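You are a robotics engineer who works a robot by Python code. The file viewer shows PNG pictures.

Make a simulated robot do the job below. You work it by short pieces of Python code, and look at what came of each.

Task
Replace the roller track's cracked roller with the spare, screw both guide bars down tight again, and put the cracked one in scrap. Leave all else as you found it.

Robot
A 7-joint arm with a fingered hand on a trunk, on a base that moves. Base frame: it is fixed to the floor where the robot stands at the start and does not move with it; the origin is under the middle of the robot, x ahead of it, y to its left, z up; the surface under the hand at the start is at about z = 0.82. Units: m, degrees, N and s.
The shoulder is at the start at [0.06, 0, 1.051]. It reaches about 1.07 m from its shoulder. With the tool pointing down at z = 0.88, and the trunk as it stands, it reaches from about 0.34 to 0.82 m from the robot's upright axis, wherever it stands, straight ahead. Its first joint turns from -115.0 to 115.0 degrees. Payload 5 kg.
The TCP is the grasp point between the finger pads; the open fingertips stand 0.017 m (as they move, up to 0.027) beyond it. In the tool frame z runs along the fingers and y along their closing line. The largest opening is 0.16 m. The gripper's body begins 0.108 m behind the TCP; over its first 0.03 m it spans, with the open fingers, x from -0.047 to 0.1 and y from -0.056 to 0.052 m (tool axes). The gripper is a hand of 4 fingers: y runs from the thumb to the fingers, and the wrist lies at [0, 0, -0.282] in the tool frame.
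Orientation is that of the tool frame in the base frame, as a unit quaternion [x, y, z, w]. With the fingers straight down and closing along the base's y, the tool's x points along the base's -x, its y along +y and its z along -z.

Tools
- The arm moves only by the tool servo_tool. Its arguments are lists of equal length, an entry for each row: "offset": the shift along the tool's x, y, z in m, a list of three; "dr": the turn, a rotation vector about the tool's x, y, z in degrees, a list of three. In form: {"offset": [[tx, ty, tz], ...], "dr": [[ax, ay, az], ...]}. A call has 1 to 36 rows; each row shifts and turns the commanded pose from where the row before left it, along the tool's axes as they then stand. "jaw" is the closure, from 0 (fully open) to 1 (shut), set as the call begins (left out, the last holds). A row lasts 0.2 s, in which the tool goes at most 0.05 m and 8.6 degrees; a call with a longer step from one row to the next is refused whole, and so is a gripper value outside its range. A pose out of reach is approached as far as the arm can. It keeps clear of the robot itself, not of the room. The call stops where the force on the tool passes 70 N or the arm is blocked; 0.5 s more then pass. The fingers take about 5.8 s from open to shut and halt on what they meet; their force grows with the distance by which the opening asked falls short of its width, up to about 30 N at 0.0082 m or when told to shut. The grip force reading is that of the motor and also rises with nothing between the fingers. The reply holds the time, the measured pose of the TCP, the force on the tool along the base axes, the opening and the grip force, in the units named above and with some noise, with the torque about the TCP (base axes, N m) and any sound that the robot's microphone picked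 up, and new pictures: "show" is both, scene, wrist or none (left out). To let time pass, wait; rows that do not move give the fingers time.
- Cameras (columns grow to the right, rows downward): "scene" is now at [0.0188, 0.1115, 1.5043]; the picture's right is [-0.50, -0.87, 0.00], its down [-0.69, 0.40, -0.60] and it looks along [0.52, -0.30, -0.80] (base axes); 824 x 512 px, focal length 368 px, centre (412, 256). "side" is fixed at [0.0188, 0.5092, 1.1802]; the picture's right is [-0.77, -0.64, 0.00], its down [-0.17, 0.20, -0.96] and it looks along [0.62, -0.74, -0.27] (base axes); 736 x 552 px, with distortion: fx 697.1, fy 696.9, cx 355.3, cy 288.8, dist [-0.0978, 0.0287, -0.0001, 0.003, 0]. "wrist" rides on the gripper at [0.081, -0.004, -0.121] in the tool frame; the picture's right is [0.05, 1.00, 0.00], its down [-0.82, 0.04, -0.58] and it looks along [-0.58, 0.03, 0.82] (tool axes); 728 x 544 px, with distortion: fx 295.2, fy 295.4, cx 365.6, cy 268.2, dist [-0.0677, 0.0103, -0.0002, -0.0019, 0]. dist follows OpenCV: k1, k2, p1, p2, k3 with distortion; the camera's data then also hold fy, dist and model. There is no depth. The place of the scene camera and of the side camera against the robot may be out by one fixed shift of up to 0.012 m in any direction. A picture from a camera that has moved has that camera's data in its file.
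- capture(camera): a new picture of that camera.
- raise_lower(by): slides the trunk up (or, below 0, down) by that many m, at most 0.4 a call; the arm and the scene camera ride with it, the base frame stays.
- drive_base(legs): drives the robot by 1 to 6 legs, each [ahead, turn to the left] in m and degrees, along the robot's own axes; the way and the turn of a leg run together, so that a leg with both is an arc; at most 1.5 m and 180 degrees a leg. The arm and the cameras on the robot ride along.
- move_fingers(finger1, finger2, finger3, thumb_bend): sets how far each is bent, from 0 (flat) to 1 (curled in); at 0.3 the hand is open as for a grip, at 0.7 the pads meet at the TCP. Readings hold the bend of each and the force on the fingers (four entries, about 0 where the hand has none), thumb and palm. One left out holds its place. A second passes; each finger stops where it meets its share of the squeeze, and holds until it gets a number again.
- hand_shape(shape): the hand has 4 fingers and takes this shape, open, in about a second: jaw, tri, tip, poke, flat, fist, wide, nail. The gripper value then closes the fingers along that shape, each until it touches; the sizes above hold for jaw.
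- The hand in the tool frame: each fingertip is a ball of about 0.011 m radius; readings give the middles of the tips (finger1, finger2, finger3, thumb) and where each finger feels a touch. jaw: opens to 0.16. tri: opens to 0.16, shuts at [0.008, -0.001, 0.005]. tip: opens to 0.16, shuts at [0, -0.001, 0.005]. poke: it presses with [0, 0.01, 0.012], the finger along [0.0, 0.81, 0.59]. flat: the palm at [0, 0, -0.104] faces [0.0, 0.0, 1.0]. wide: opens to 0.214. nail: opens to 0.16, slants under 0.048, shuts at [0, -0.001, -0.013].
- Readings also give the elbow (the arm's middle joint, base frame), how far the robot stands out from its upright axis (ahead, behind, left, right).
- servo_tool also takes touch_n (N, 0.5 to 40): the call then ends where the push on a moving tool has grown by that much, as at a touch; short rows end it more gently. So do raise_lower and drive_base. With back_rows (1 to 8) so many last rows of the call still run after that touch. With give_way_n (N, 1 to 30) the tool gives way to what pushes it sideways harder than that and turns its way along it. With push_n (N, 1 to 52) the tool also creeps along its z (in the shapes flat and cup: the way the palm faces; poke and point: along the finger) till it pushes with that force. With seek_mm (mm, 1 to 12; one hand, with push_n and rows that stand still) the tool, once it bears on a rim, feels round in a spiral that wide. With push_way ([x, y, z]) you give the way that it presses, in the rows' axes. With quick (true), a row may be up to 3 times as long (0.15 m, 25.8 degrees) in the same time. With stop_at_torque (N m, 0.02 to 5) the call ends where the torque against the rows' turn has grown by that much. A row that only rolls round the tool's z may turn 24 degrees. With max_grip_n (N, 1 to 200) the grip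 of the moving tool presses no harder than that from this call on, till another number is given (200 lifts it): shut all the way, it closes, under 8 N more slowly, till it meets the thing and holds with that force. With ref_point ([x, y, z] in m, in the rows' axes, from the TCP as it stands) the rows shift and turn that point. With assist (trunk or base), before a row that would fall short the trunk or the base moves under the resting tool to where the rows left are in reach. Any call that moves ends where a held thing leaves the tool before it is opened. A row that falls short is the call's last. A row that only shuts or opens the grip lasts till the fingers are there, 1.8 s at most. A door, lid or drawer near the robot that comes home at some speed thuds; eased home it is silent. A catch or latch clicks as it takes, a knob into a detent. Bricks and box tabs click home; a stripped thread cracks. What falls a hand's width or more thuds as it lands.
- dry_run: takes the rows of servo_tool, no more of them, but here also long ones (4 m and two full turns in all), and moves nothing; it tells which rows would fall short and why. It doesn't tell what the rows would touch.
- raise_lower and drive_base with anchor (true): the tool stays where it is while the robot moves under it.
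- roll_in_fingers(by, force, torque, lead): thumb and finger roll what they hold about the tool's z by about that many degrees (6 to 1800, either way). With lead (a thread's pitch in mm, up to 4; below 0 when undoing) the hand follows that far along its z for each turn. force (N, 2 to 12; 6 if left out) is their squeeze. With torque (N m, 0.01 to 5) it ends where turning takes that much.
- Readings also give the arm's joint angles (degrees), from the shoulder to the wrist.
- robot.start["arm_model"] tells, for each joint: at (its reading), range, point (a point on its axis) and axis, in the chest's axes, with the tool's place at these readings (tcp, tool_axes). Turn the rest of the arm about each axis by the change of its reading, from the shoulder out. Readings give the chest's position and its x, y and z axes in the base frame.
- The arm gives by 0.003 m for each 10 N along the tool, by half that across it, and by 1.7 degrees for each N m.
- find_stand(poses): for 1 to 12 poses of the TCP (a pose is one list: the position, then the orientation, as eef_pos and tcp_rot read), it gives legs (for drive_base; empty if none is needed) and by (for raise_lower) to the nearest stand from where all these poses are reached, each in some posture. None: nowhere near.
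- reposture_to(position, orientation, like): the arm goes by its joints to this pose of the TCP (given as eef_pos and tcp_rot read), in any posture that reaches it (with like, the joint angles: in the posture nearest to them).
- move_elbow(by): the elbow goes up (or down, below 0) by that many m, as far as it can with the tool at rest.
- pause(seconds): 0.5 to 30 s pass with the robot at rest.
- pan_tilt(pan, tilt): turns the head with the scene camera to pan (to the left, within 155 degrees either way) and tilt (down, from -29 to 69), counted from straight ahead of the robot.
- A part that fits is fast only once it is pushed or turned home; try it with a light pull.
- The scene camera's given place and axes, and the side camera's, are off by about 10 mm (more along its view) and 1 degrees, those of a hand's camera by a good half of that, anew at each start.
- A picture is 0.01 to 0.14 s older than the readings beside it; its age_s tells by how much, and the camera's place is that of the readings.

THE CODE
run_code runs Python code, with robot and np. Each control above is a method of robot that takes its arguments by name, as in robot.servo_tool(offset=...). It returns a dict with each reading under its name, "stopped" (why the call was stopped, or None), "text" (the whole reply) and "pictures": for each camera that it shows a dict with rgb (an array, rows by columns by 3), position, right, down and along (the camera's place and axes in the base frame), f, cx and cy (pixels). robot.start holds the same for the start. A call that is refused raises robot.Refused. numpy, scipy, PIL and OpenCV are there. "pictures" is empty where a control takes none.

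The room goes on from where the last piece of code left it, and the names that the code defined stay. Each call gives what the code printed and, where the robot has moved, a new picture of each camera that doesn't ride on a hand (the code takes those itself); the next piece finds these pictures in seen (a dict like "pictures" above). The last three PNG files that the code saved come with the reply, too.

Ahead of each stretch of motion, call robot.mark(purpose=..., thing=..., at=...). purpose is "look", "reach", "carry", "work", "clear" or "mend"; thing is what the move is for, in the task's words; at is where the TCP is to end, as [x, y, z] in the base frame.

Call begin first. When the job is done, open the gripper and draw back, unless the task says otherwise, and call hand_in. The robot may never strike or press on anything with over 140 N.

Request:
begin()

```text
The code runs in /workdir/runs/start0.
t: 0.0
eef_pos: [0.5441, 0.0151, 0.98]
tcp_rot: [0.0, 1.0, 0.0, 0.0]
wrist_force: [-0.6, -0.1, 0.5]
moment: [0.02, -0.02, -0.02]
finger_gap: 0.1598
grasp_force: 0.1
shape: jaw
bend: [0.3, 0.3, 0.3, 0.3]
finger forces: [0.1, 0.0, 0.0, 0.0, 0.1, 0.0]
fingertips: [[0.0293, 0.0897, 0.007], [-0.0001, 0.0898, 0.0067], [-0.0294, 0.0901, 0.0068], [-0.0003, -0.0925, 0.0041]]
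joint angles: [3.6, 12.6, 6.3, 106.7, -21.4, 71.4, -106.5]
elbow: [0.1838, -0.0043, 1.4201]
trunk travel left (down, up): [-0.66, 0.33]
robot x, y, heading: [0.0032, 0.0025, -0.0]
stands out: [0.601, 0.302, 0.345, 0.345]
chest position: [-0.0007, -0.0002, 1.051]
chest axes: [[1.0, 0.0, -0.0001], [0.0, 1.0, -0.0001], [0.0001, 0.0001, 1.0]]
head pan, tilt: [-29.8, 52.8]
at 0 s; pictures: scene, side
```

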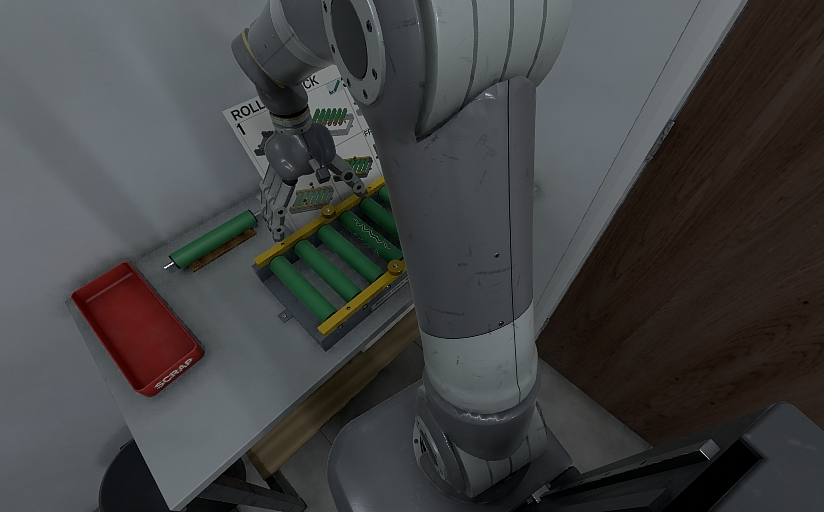

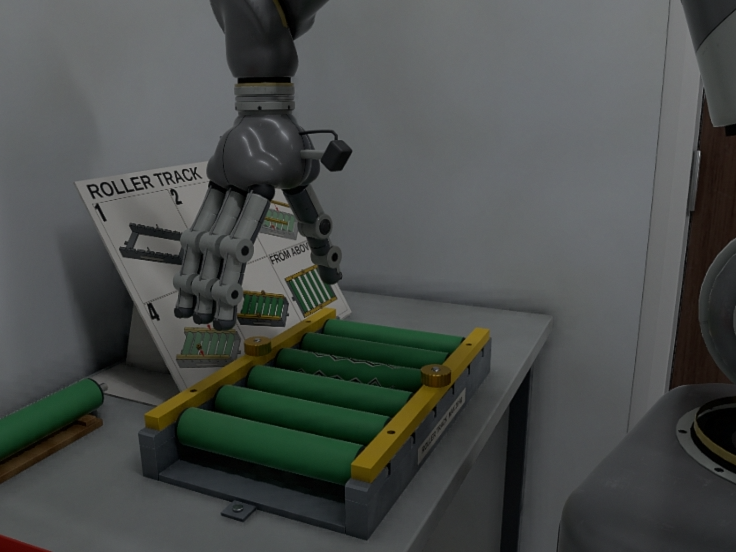

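```python
from PIL import Image
import cv2, os
print(robot.start.keys())
print(robot.start['arm_model'])
def save(p, name, box=None, s=1, gain=1.0):
    a = p['rgb'] if isinstance(p, dict) else p
    a = np.clip(a.astype(float)*gain,0,255).astype(np.uint8)
    im = Image.fromarray(a)
    if box: im = im.crop(box)
    if s!=1: im = im.resize((int(im.width*s), int(im.height*s)), Image.LANCZOS)
    im.save(name)
P={}
for c in ['scene','side','wrist']:
    r = robot.capture(camera=c)
    P[c]=r['pictures'][c]
    print(c,{k:v for k,v in P[c].items() if k!='rgb'})
save(P['wrist'],'w.png',s=1.5,gain=1.5)
save(P['side'],'s.png',(60,140,520,552),2.5,1.6)
save(P['scene'],'c.png',(140,60,440,360),3.5,1.6)
```

```text
dict_keys(['stopped', 'text', 't', 'eef_pos', 'tcp_rot', 'wrist_force', 'moment', 'finger_gap', 'grasp_force', 'shape', 'bend', 'finger forces', 'fingertips', 'joint angles', 'elbow', 'trunk travel left (down, up)', 'robot x, y, heading', 'stands out', 'chest position', 'chest axes', 'head pan, tilt', 'pictures', 'arm_model'])
{'at': [3.64, 12.63, 6.29, 106.72, -21.36, 71.43, -106.5], 'range': [[-112.0, 112.0], [-18.0, 155.0], [-147.0, 147.0], [2.0, 147.0], [-164.0, 164.0], [-164.0, 164.0], [-172.0, 172.0]], 'point': [[0.06, -0.0001, -0.0999], [0.0599, -0.0001, 0.0001], [0.0853, -0.0017, 0.1133], [0.1829, -0.0036, 0.369], [0.3118, 0.0027, 0.342], [0.5447, 0.0161, 0.2113], [0.5447, 0.0161, 0.1413]], 'axis': [[0.0001, 0.0001, -1.0], [0.0634, 0.998, 0.0001], [0.2182, -0.0139, 0.9758], [-0.0437, 0.9988, 0.024], [0.8709, 0.0499, -0.4889], [0.246, 0.8303, -0.5001], [0.0001, 0.0, -1.0]], 'slides': [False, False, False, False, False, False, False], 'tcp': [0.5447, 0.0161, -0.0704], 'tool_axes': [[-1.0, 0.0, -0.0001], [0.0, 1.0, 0.0], [0.0001, 0.0, -1.0]]}
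scene {'position': array([0.0188, 0.1115, 1.5043]), 'right': array([-4.973e-01, -8.676e-01,  1.000e-04]), 'down': array([-0.6914,  0.3963, -0.604 ]), 'along': array([ 0.524 , -0.3004, -0.797 ]), 'f': 368.3, 'cx': 412.0, 'cy': 256.0, 'age_s': 0.044}
side {'position': array([0.0188, 0.5092, 1.1802]), 'right': array([-0.7652, -0.6438,  0.    ]), 'down': array([-0.1715,  0.2039, -0.9639]), 'along': array([ 0.6205, -0.7376, -0.2664]), 'f': 697.1, 'cx': 355.3, 'cy': 288.8, 'fy': 696.9, 'dist': array([-0.0978,  0.0287, -0.0001,  0.003 ,  0.    ]), 'model': 'radial', 'age_s': 0.085}
wrist {'position': array([0.4646, 0.0103, 1.1033]), 'right': array([-0.0508,  0.9987, -0.001 ]), 'down': array([0.8153, 0.042 , 0.5776]), 'along': array([ 0.5768,  0.0286, -0.8164]), 'f': 295.2, 'cx': 365.6, 'cy': 268.2, 'fy': 295.4, 'dist': array([-0.0677,  0.0103, -0.0002, -0.0019,  0.    ]), 'model': 'radial', 'age_s': 0.027}
at 0 s; pictures: w.png, s.png, c.png
```

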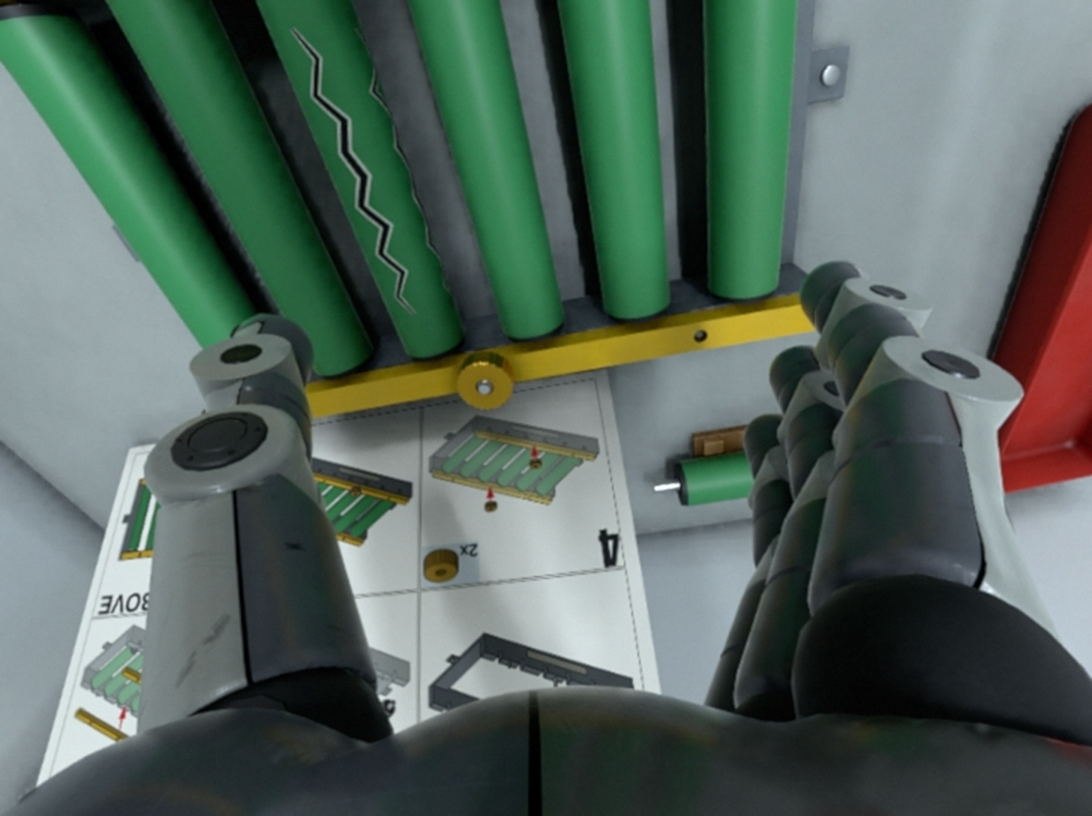

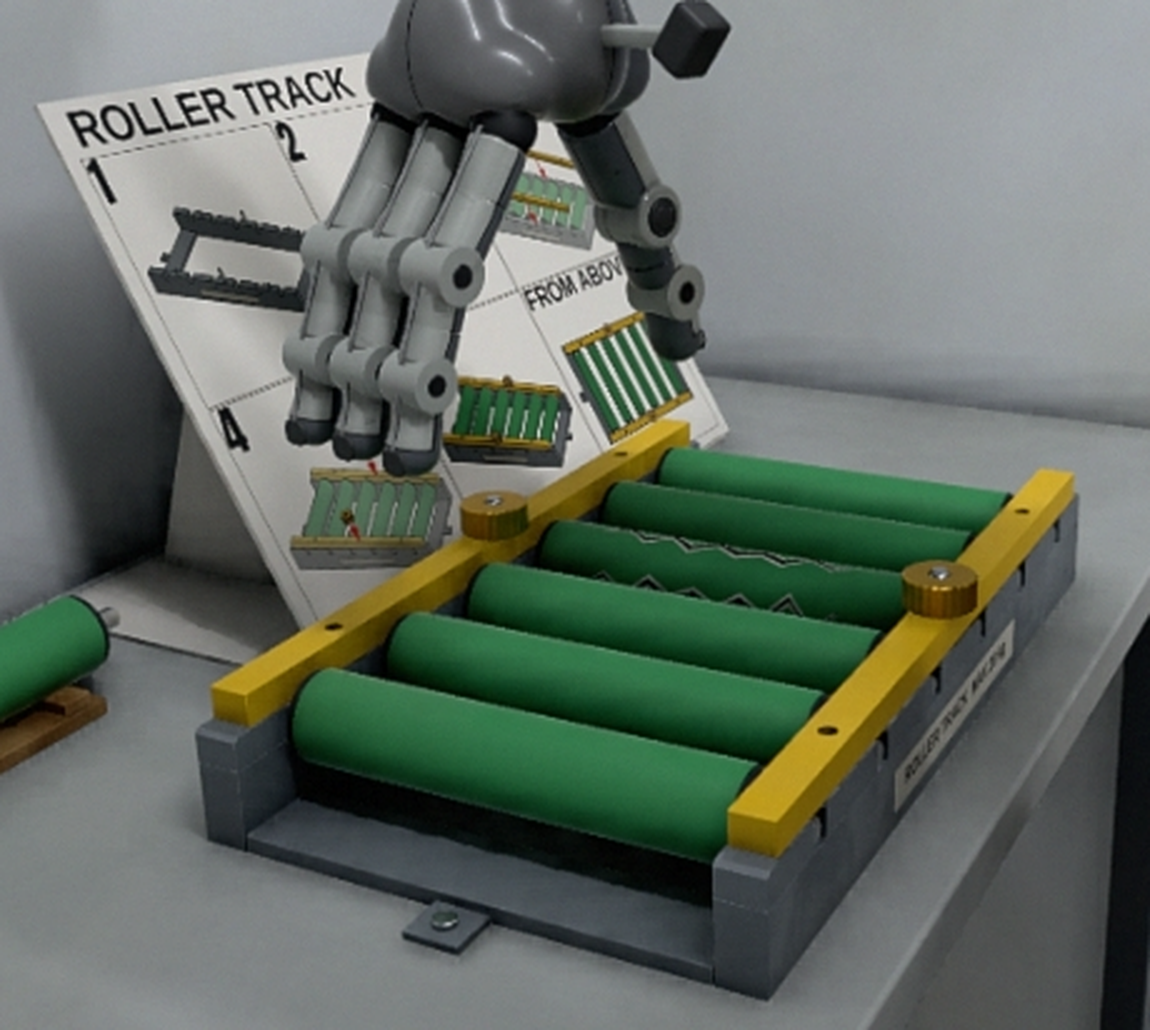

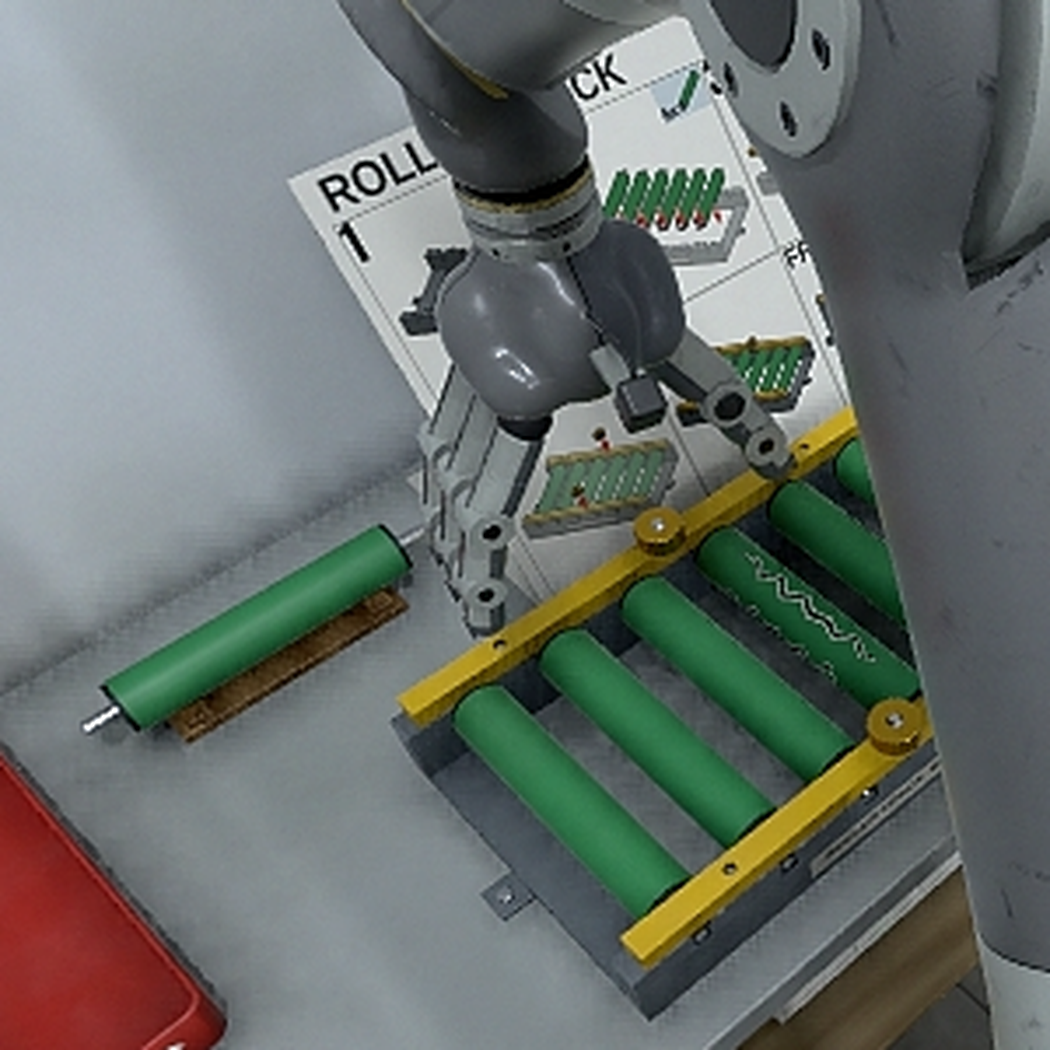

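```python
def avg(cam,n=8):
    ps=[robot.capture(camera=cam)['pictures'][cam] for _ in range(n)]
    p=dict(ps[-1]); p['rgb']=np.mean([q['rgb'].astype(float) for q in ps],axis=0)
    for k in ['position','right','down','along']:
        p[k]=np.mean([q[k] for q in ps],axis=0)
    return p
P0={c:avg(c) for c in ['scene','side','wrist']}
from PIL import ImageDraw
def zoom(p,name,box,s,gain=1.5,step=10,pts=None,lines=None):
    a=np.clip(p['rgb'].astype(float)*gain,0,255).astype(np.uint8)
    im=Image.fromarray(a).crop(box); im=im.resize((int(im.width*s),int(im.height*s)),Image.BICUBIC)
    d=ImageDraw.Draw(im)
    T=lambda u,v:((u-box[0]+0.5)*s,(v-box[1]+0.5)*s)
    if step:
        for u in range((box[0]//step+1)*step,box[2],step):
            x=T(u,0)[0]; d.line([(x,0),(x,8)],fill=(255,255,0)); d.text((x+2,8),str(u),fill=(255,255,0))
        for v in range((box[1]//step+1)*step,box[3],step):
            y=T(0,v)[1]; d.line([(0,y),(8,y)],fill=(255,255,0)); d.text((10,y-5),str(v),fill=(255,255,0))
    if pts is not None:
        for q in pts:
            x,y=T(*q); d.line([(x-4,y),(x+4,y)],fill=(255,0,255)); d.line([(x,y-4),(x,y+4)],fill=(255,0,255))
    if lines is not None:
        for L in lines:
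            d.line([T(*q) for q in L],fill=(255,0,255))
    im.save(name)
zoom(P0['side'],'a.png',(130,290,350,490),5,1.8)
zoom(P0['side'],'b.png',(320,310,520,550),5,1.8)
zoom(P0['wrist'],'c.png',(190,160,560,420),3.5,1.5,20)
print(robot.capture(camera='wrist')['text'])
```

```text
taken
at 0 s; pictures: a.png, b.png, c.png
```

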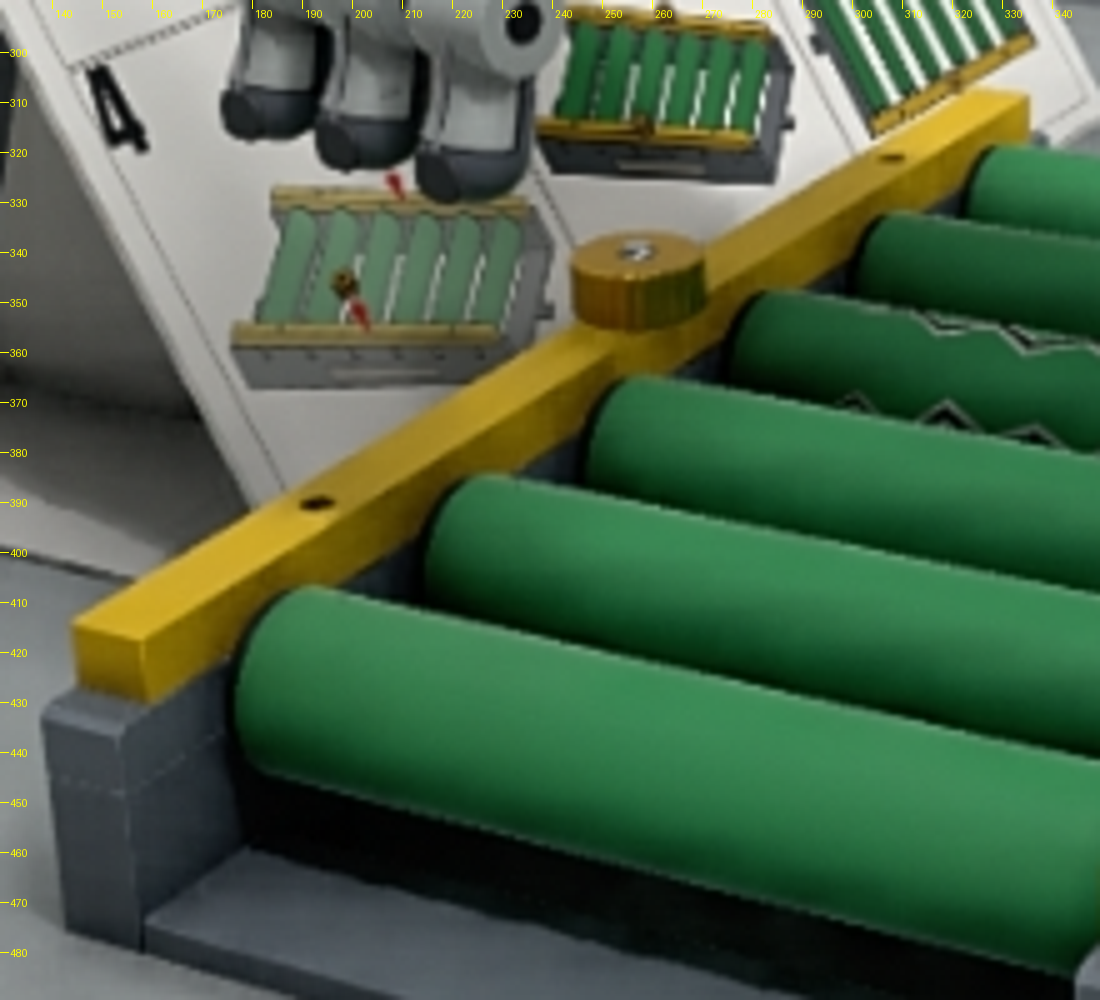

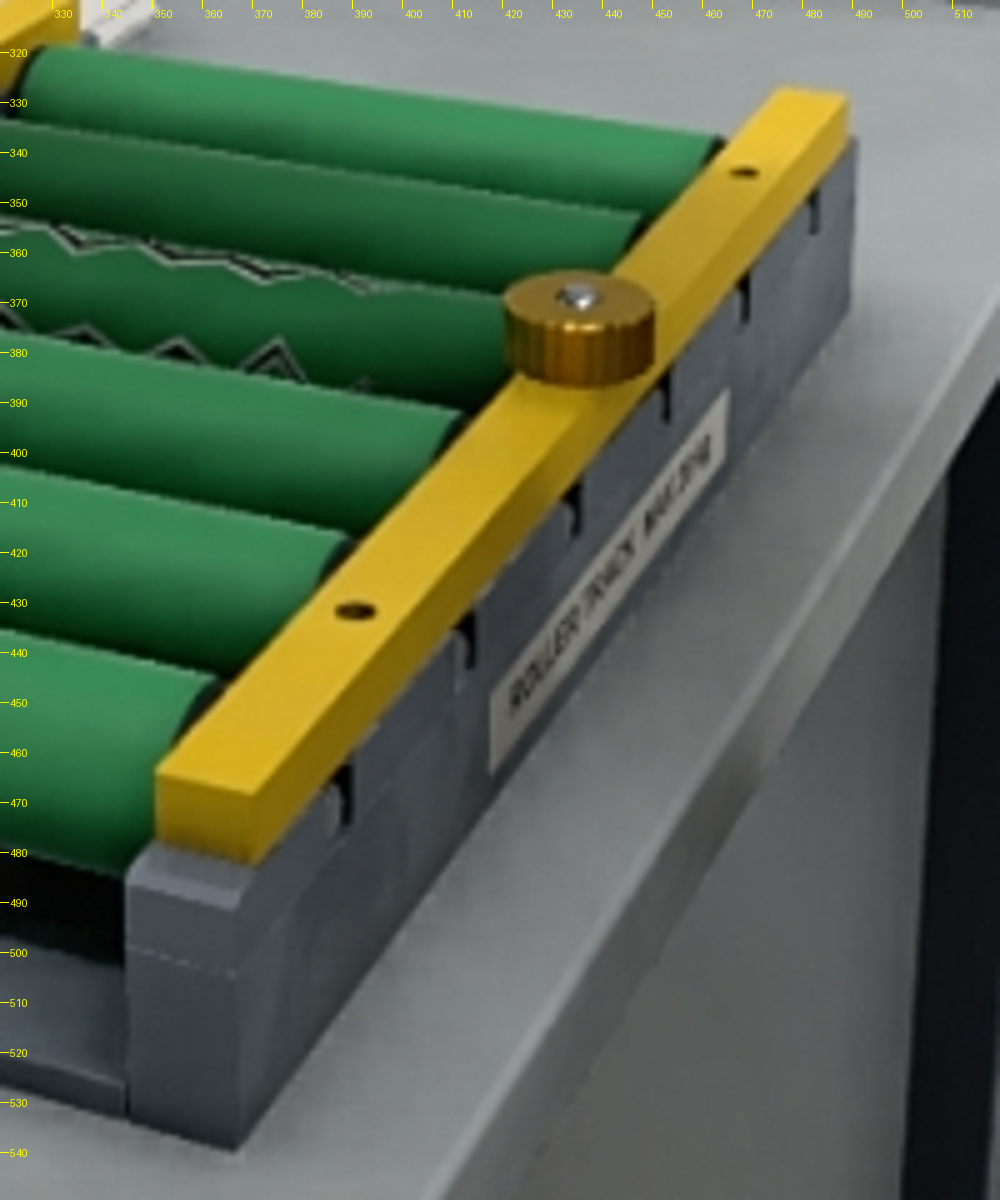

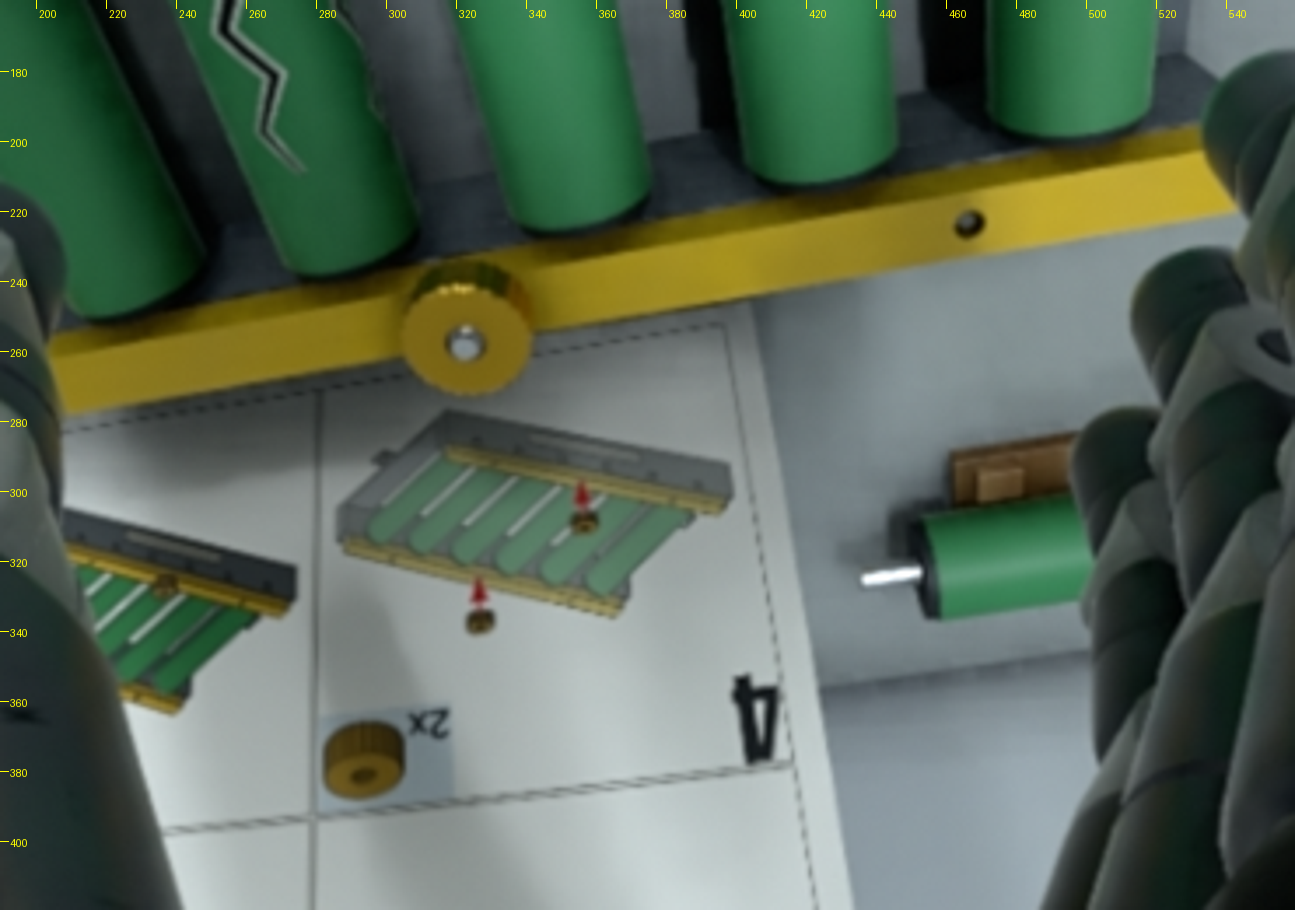

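```python
zoom(P0['scene'],'a.png',(240,170,420,360),6,1.8)
zoom(P0['scene'],'b.png',(55,185,285,410),5,1.8)
zoom(P0['side'],'c.png',(100,190,360,380),5,1.8)
```

```text
at 0 s; pictures: a.png, b.png, c.png
```

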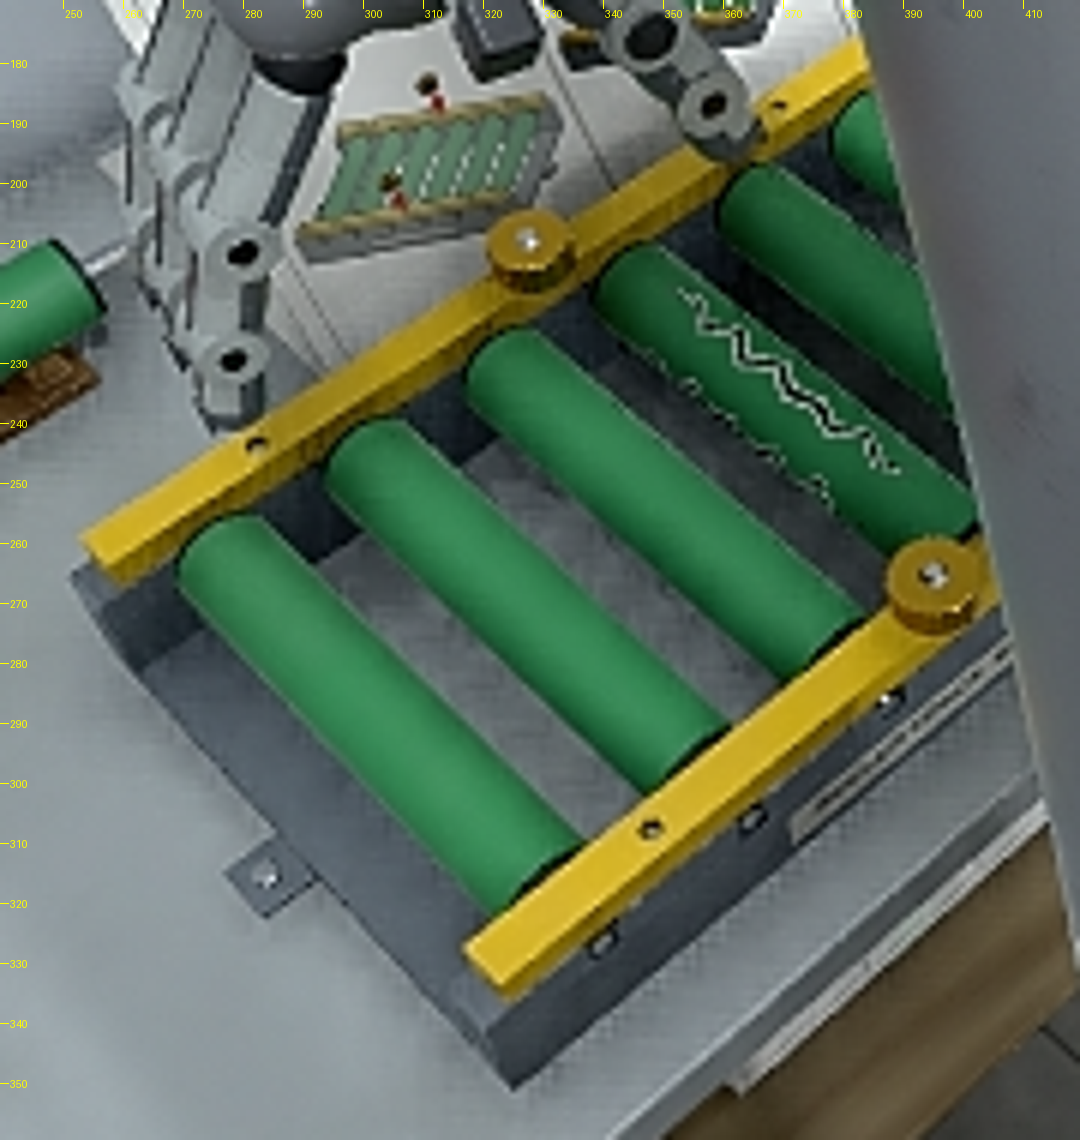

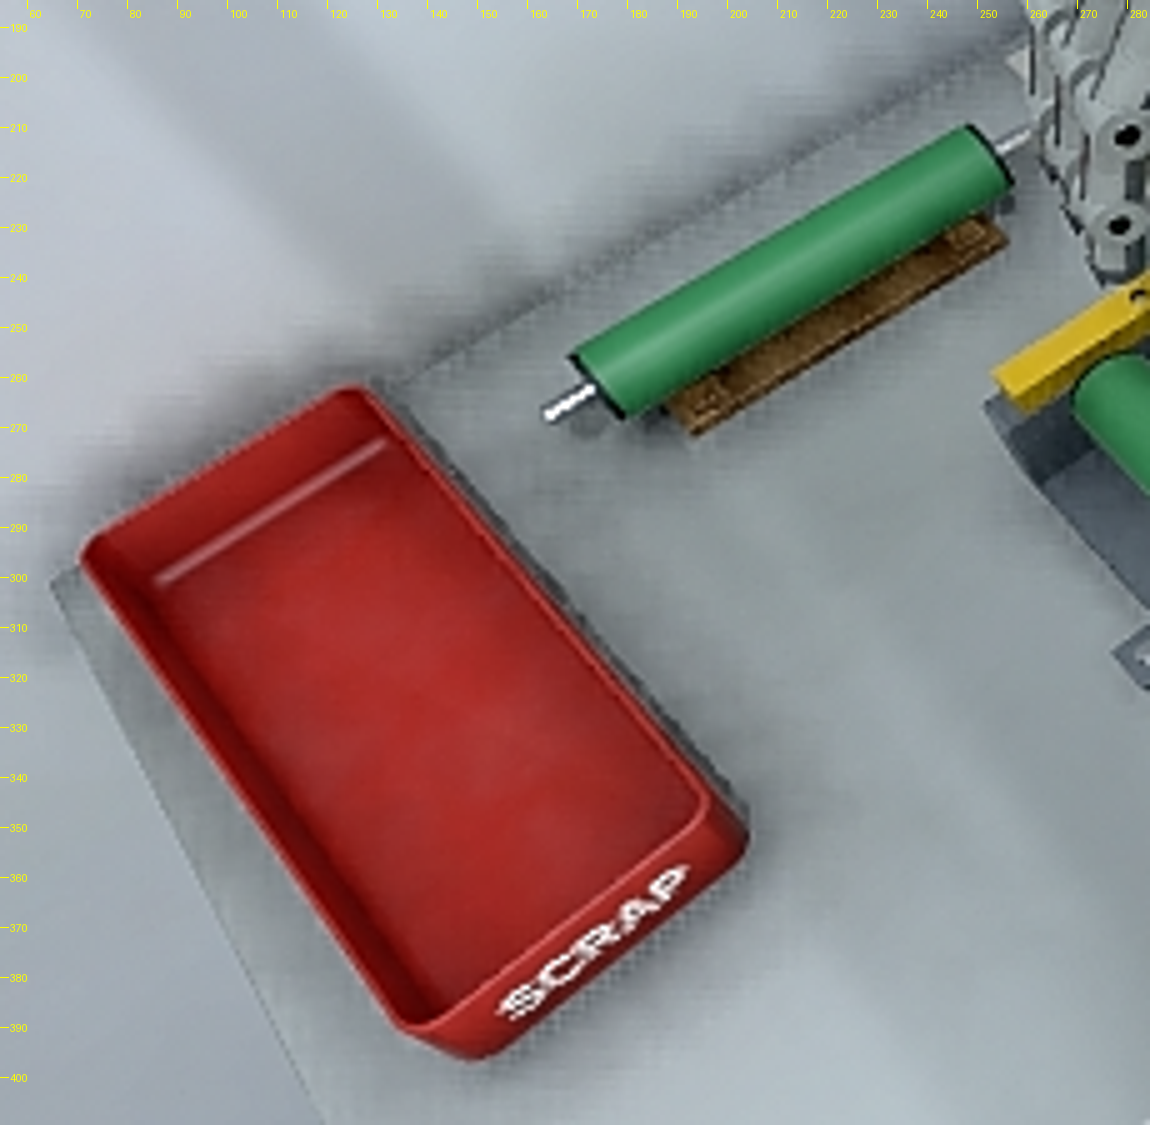

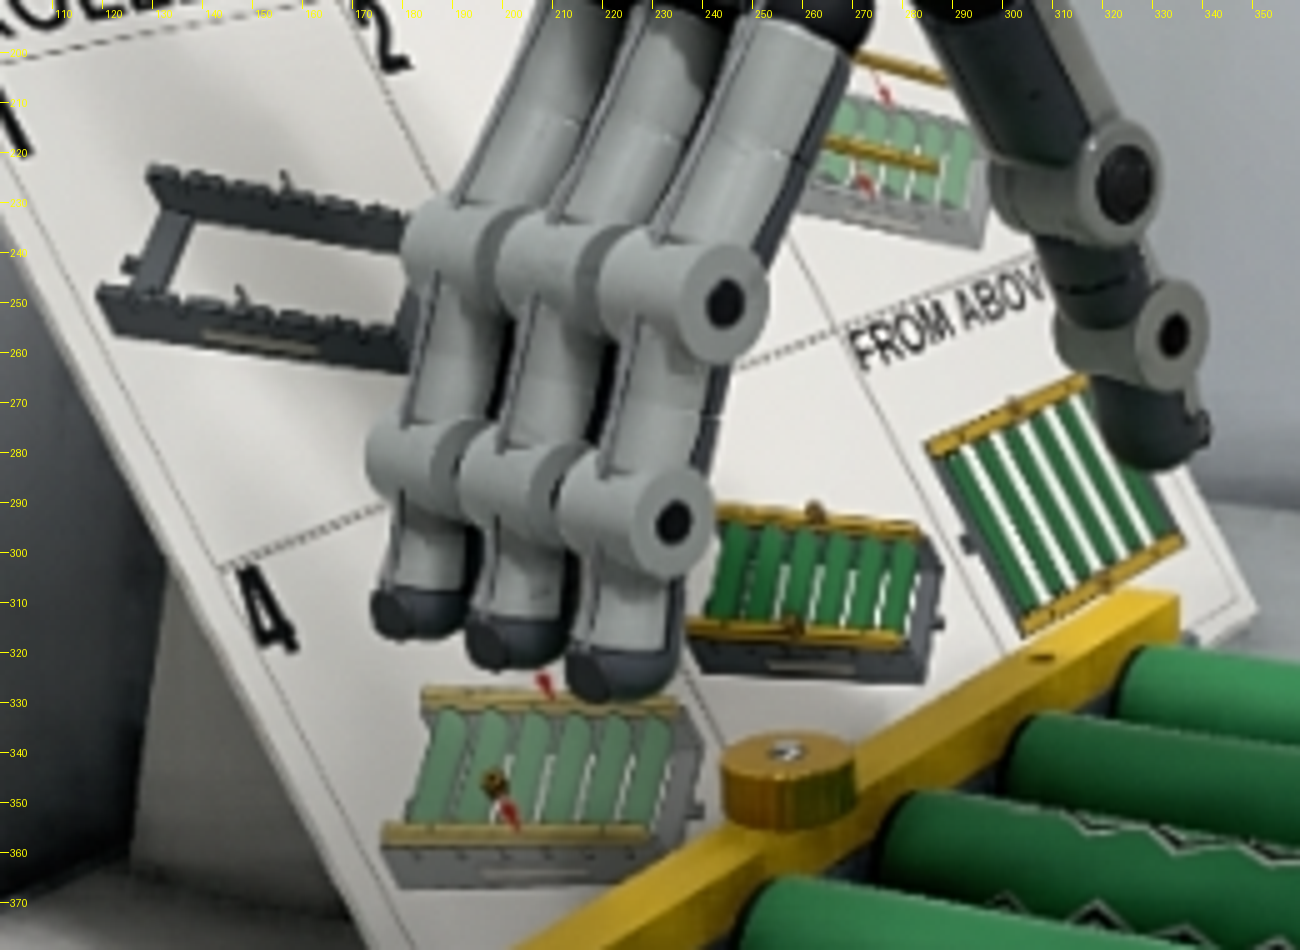

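```python
zoom(P0['wrist'],'a.png',(440,0,728,340),3.5,1.5,20)
zoom(P0['wrist'],'b.png',(0,0,300,300),3.5,1.5,20)
zoom(P0['side'],'c.png',(0,350,280,552),4.5,1.8)
```

```text
at 0 s; pictures: a.png, b.png, c.png
```

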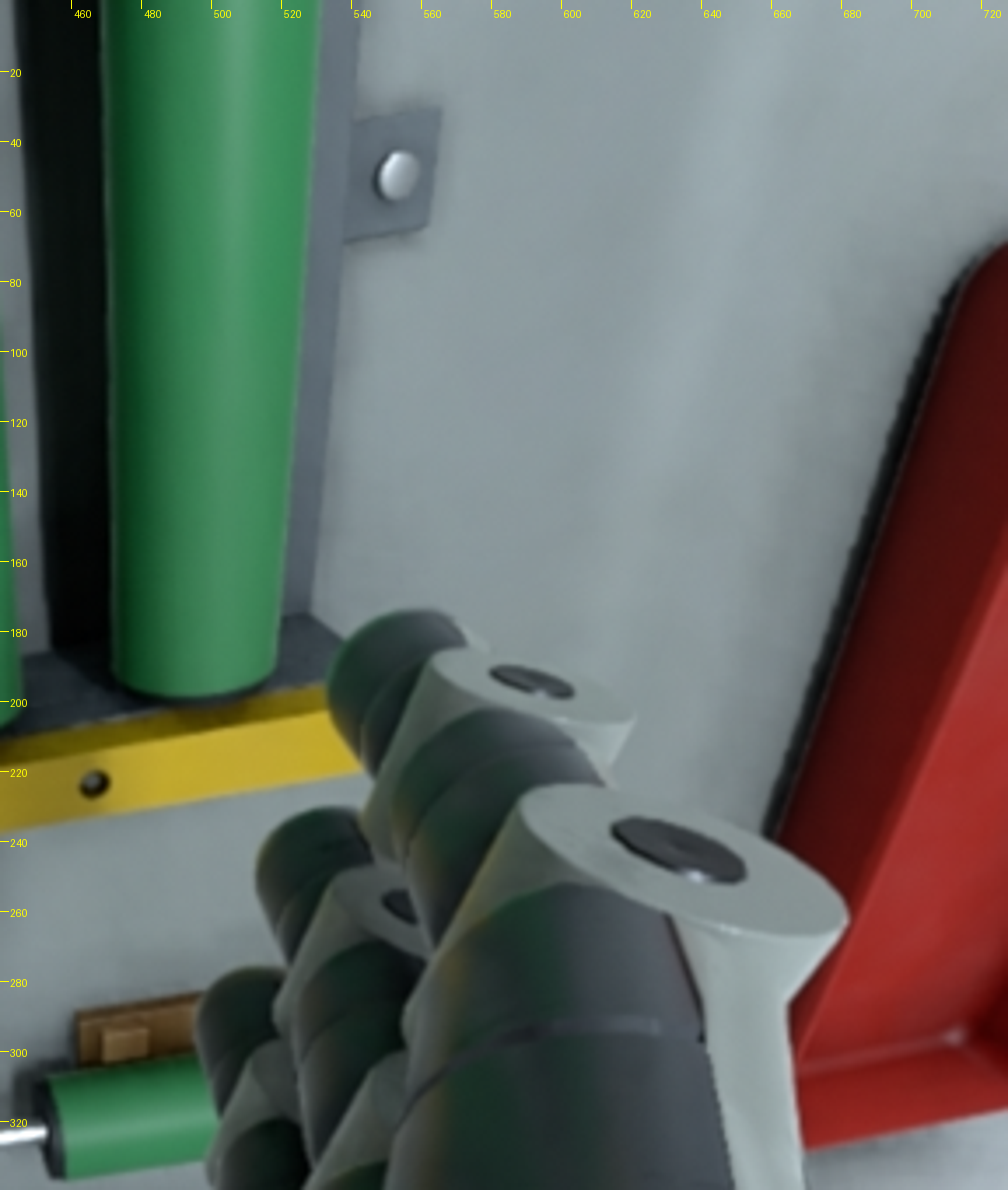

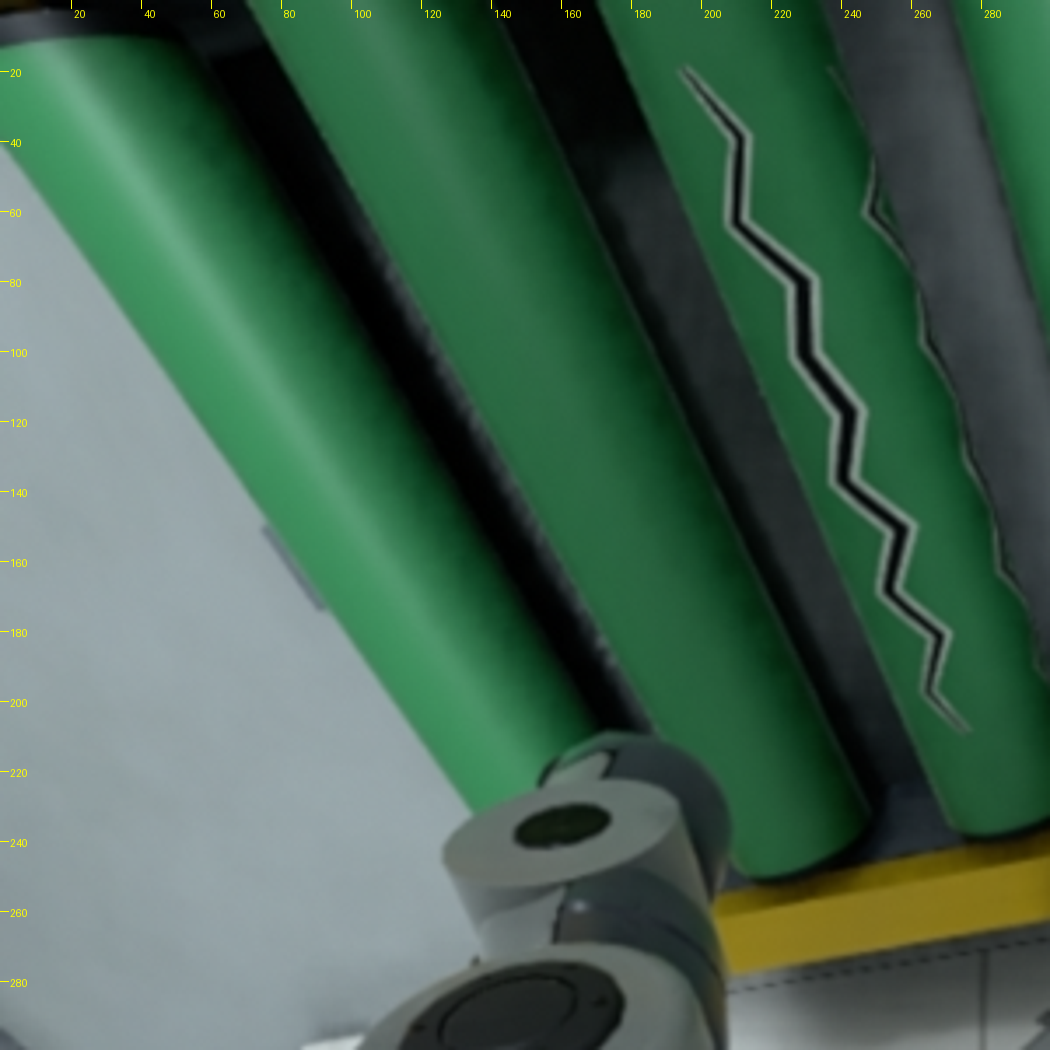

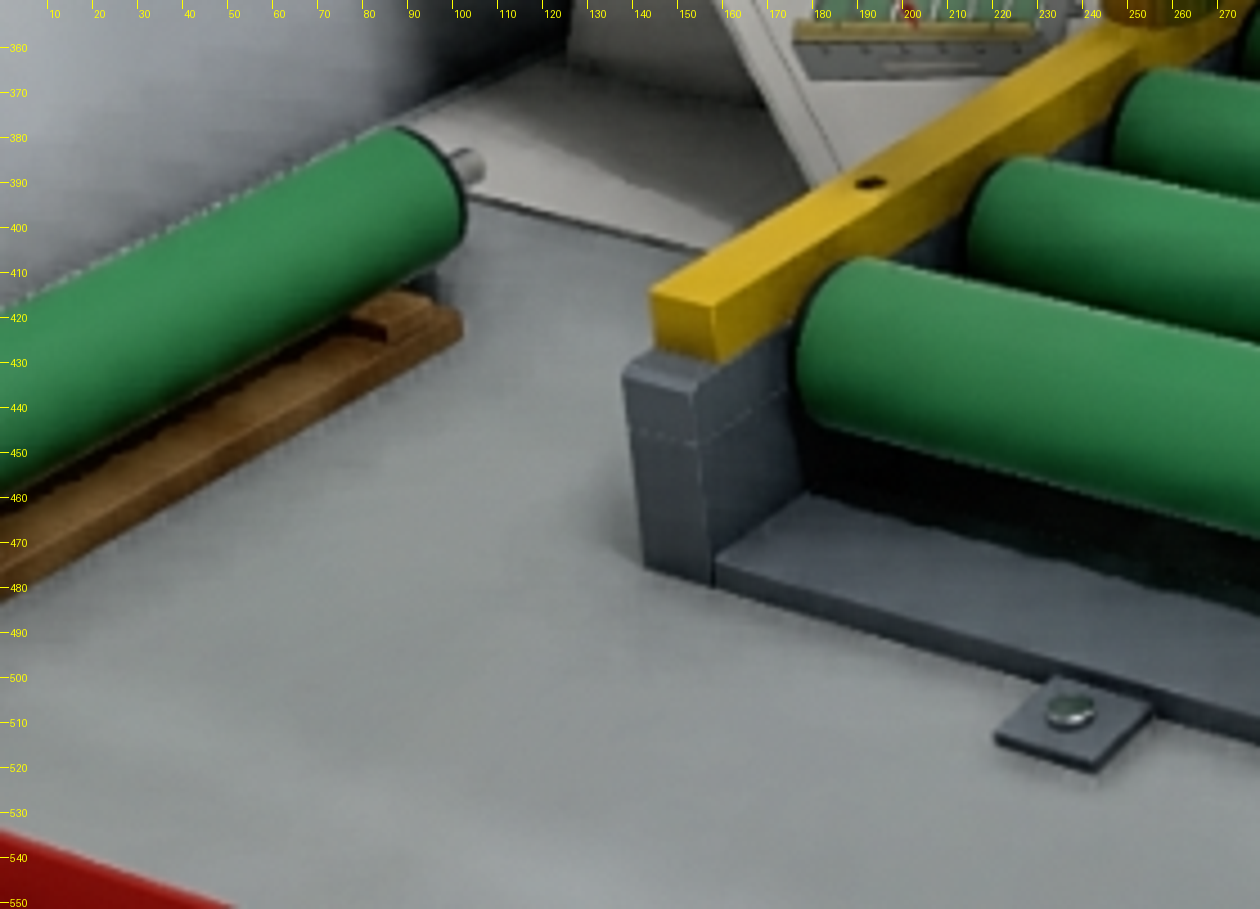

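```python
from scipy.spatial.transform import Rotation as Rot
from scipy.optimize import least_squares
np.set_printoptions(precision=4,suppress=True,linewidth=160)
def camR(p):
    M=np.array([p['right'],p['down'],p['along']]).T
    U,_,Vt=np.linalg.svd(M); return U@Vt
def K(p): return np.array([[p['f'],0,p['cx']],[0,p.get('fy',p['f']),p['cy']],[0,0,1.]])
def D(p): return np.array(p.get('dist',np.zeros(5)),float)
def proj(p,X):
    X=np.atleast_2d(np.array(X,float)); c=(X-p['position'])@camR(p)
    x=c[:,0]/c[:,2]; y=c[:,1]/c[:,2]; k1,k2,p1,p2,k3=D(p); r2=x*x+y*y
    g=1+k1*r2+k2*r2**2+k3*r2**3
    xd=x*g+2*p1*x*y+p2*(r2+2*x*x); yd=y*g+p1*(r2+2*y*y)+2*p2*x*y
    return np.c_[p['f']*xd+p['cx'],p.get('fy',p['f'])*yd+p['cy']]
def ray(p,uv):
    n=cv2.undistortPointsIter(np.array([[uv]],float),K(p),D(p),None,None,(3,100,1e-9))[0,0]
    d=camR(p)@np.array([n[0],n[1],1]); return d/np.linalg.norm(d)
def onz(p,uv,z):
    d=ray(p,uv); return p['position']+d*(z-p['position'][2])/d[2]
def tri(obs):
    A=np.zeros((3,3));b=np.zeros(3)
    for p,uv in obs:
        d=ray(p,uv);M=np.eye(3)-np.outer(d,d);A+=M;b+=M@p['position']
    X=np.linalg.solve(A,b); return X,[np.round(proj(p,X)[0]-uv,1) for p,uv in obs]
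O={'side':dict(fs=(256.6,340.0),ns=(435.2,368.7),fhl=(192.7,390.0),fhr=(307.7,321.0),nhl=(390.6,431.6),nhr=(468.4,344.1),
 flo=(144.2,414.0),fli=(158.0,417.0),flib=(159,430.3),nli=(351.0,463.6),nlo=(370.2,468.0),nlob=(369.7,483),nri=(475.3,326.8),nro=(489.2,328.5),fro=(323,307),fri=(335.2,308.7),
 riv=(237.3,506.8),cnb=(366.6,539.6),tf=(220.5,513),tn=(242.7,519.5),wood=(102,419.8)),
 'scene':dict(fs=(327.5,209.7),ns=(395.1,265.3),fhl=(282.3,243.4),fhr=(369.5,187.0),nhl=(348.0,307.5),flo=(253.0,259.2),fli=(257.3,263.6),nli=(316.7,327.8),nlo=(322.7,333.8),riv=(283.8,315.6),cnb=(325.2,351),tf=(277,315.2),tn=(283.6,322.3),wood=(255.5,231.3),c1=(389,248),c2=(352.7,217.2)),
 'wrist':dict(fs=(322.5,257.5),fhl=(466.4,223.3),riv=(553.3,49.6),tf=(561.3,64),tn=(565.7,30),wood=(462,291),c1=(194.5,19),c2=(276.3,208.3))}
for k in list(O['side'])+['c1','c2']:
    obs=[(P0[c],O[c][k]) for c in O if k in O[c]]
    if len(obs)>1: print(k,*tri(obs))
S=robot.start
tips=np.array(S['eef_pos'])+Rot.from_quat(S['tcp_rot']).apply(S['fingertips'])
def ball(p,c,r):
    d=c-p['position']; L=np.linalg.norm(d); d/=L; a=np.cross(d,[0.1,0.2,1]);a/=np.linalg.norm(a);b=np.cross(d,a)
    t=np.linspace(0,2*np.pi,40); r2=r/np.sqrt(1-(r/L)**2)
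    return proj(p,c+r2*(np.outer(np.cos(t),a)+np.outer(np.sin(t),b)))
zoom(P0['side'],'a.png',(160,240,360,350),6,1.8,lines=[ball(P0['side'],t,0.011) for t in tips])
zoom(P0['scene'],'b.png',(240,160,390,260),8,1.8,lines=[ball(P0['scene'],t,0.011) for t in tips])
zoom(P0['wrist'],'c.png',(120,150,620,350),2.8,1.8,20,lines=[ball(P0['wrist'],t,0.011) for t in tips])
```

```text
fs [ 0.6092 -0.0147  0.9032] [array([ 2.4, -1.6]), array([2.4, 3.9]), array([ 4.6, 12.2])]
ns [ 0.4052 -0.0754  0.902 ] [array([-4.5, -2.7]), array([1.9, 2. ])]
fhl [0.5798 0.1039 0.8865] [array([ 2.4, -1.9]), array([2.5, 4.3]), array([ 3.4, 12.4])]
fhr [ 0.6525 -0.1368  0.8884] [array([-3.1, -2.2]), array([1.6, 1.5])]
nhl [0.3741 0.0436 0.8844] [array([-5.1, -3.2]), array([2.1, 2. ])]
flo [0.5822 0.1694 0.8821] [array([-3.4, -2.4]), array([1.7, 1.2])]
fli [0.5657 0.1647 0.8825] [array([-3.6, -2.6]), array([1.8, 1.3])]
nli [0.3648 0.1106 0.8833] [array([-5.2, -3.3]), array([2., 2.])]
nlo [0.3481 0.1055 0.8831] [array([-5.4, -3.3]), array([2., 2.])]
riv [0.4494 0.1596 0.8306] [array([ 2. , -4.5]), array([2.2, 3.6]), array([ 2.5, 10.5])]
cnb [0.3455 0.1141 0.8187] [array([-6. , -3.8]), array([2.1, 2.2])]
tf [0.4584 0.1719 0.8268] [array([ 1.9, -5. ]), array([2.2, 4. ]), array([ 2.1, 10.7])]
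tn [0.4359 0.1657 0.8275] [array([ 1.7, -5.8]), array([2. , 4.1]), array([ 1.4, 11. ])]
wood [0.7035 0.1466 0.8258] [array([ 0.9, -0.4]), array([2.8, 4.1]), array([2.2, 9.2])]
c1 [ 0.447  -0.079   0.9149] [array([-0.4,  0.4]), array([-2.2,  0.3])]
c2 [ 0.5401 -0.0423  0.9386] [array([-0.9,  0.7]), array([-4. ,  0.6])]
at 0 s; pictures: a.png, b.png, c.png
```

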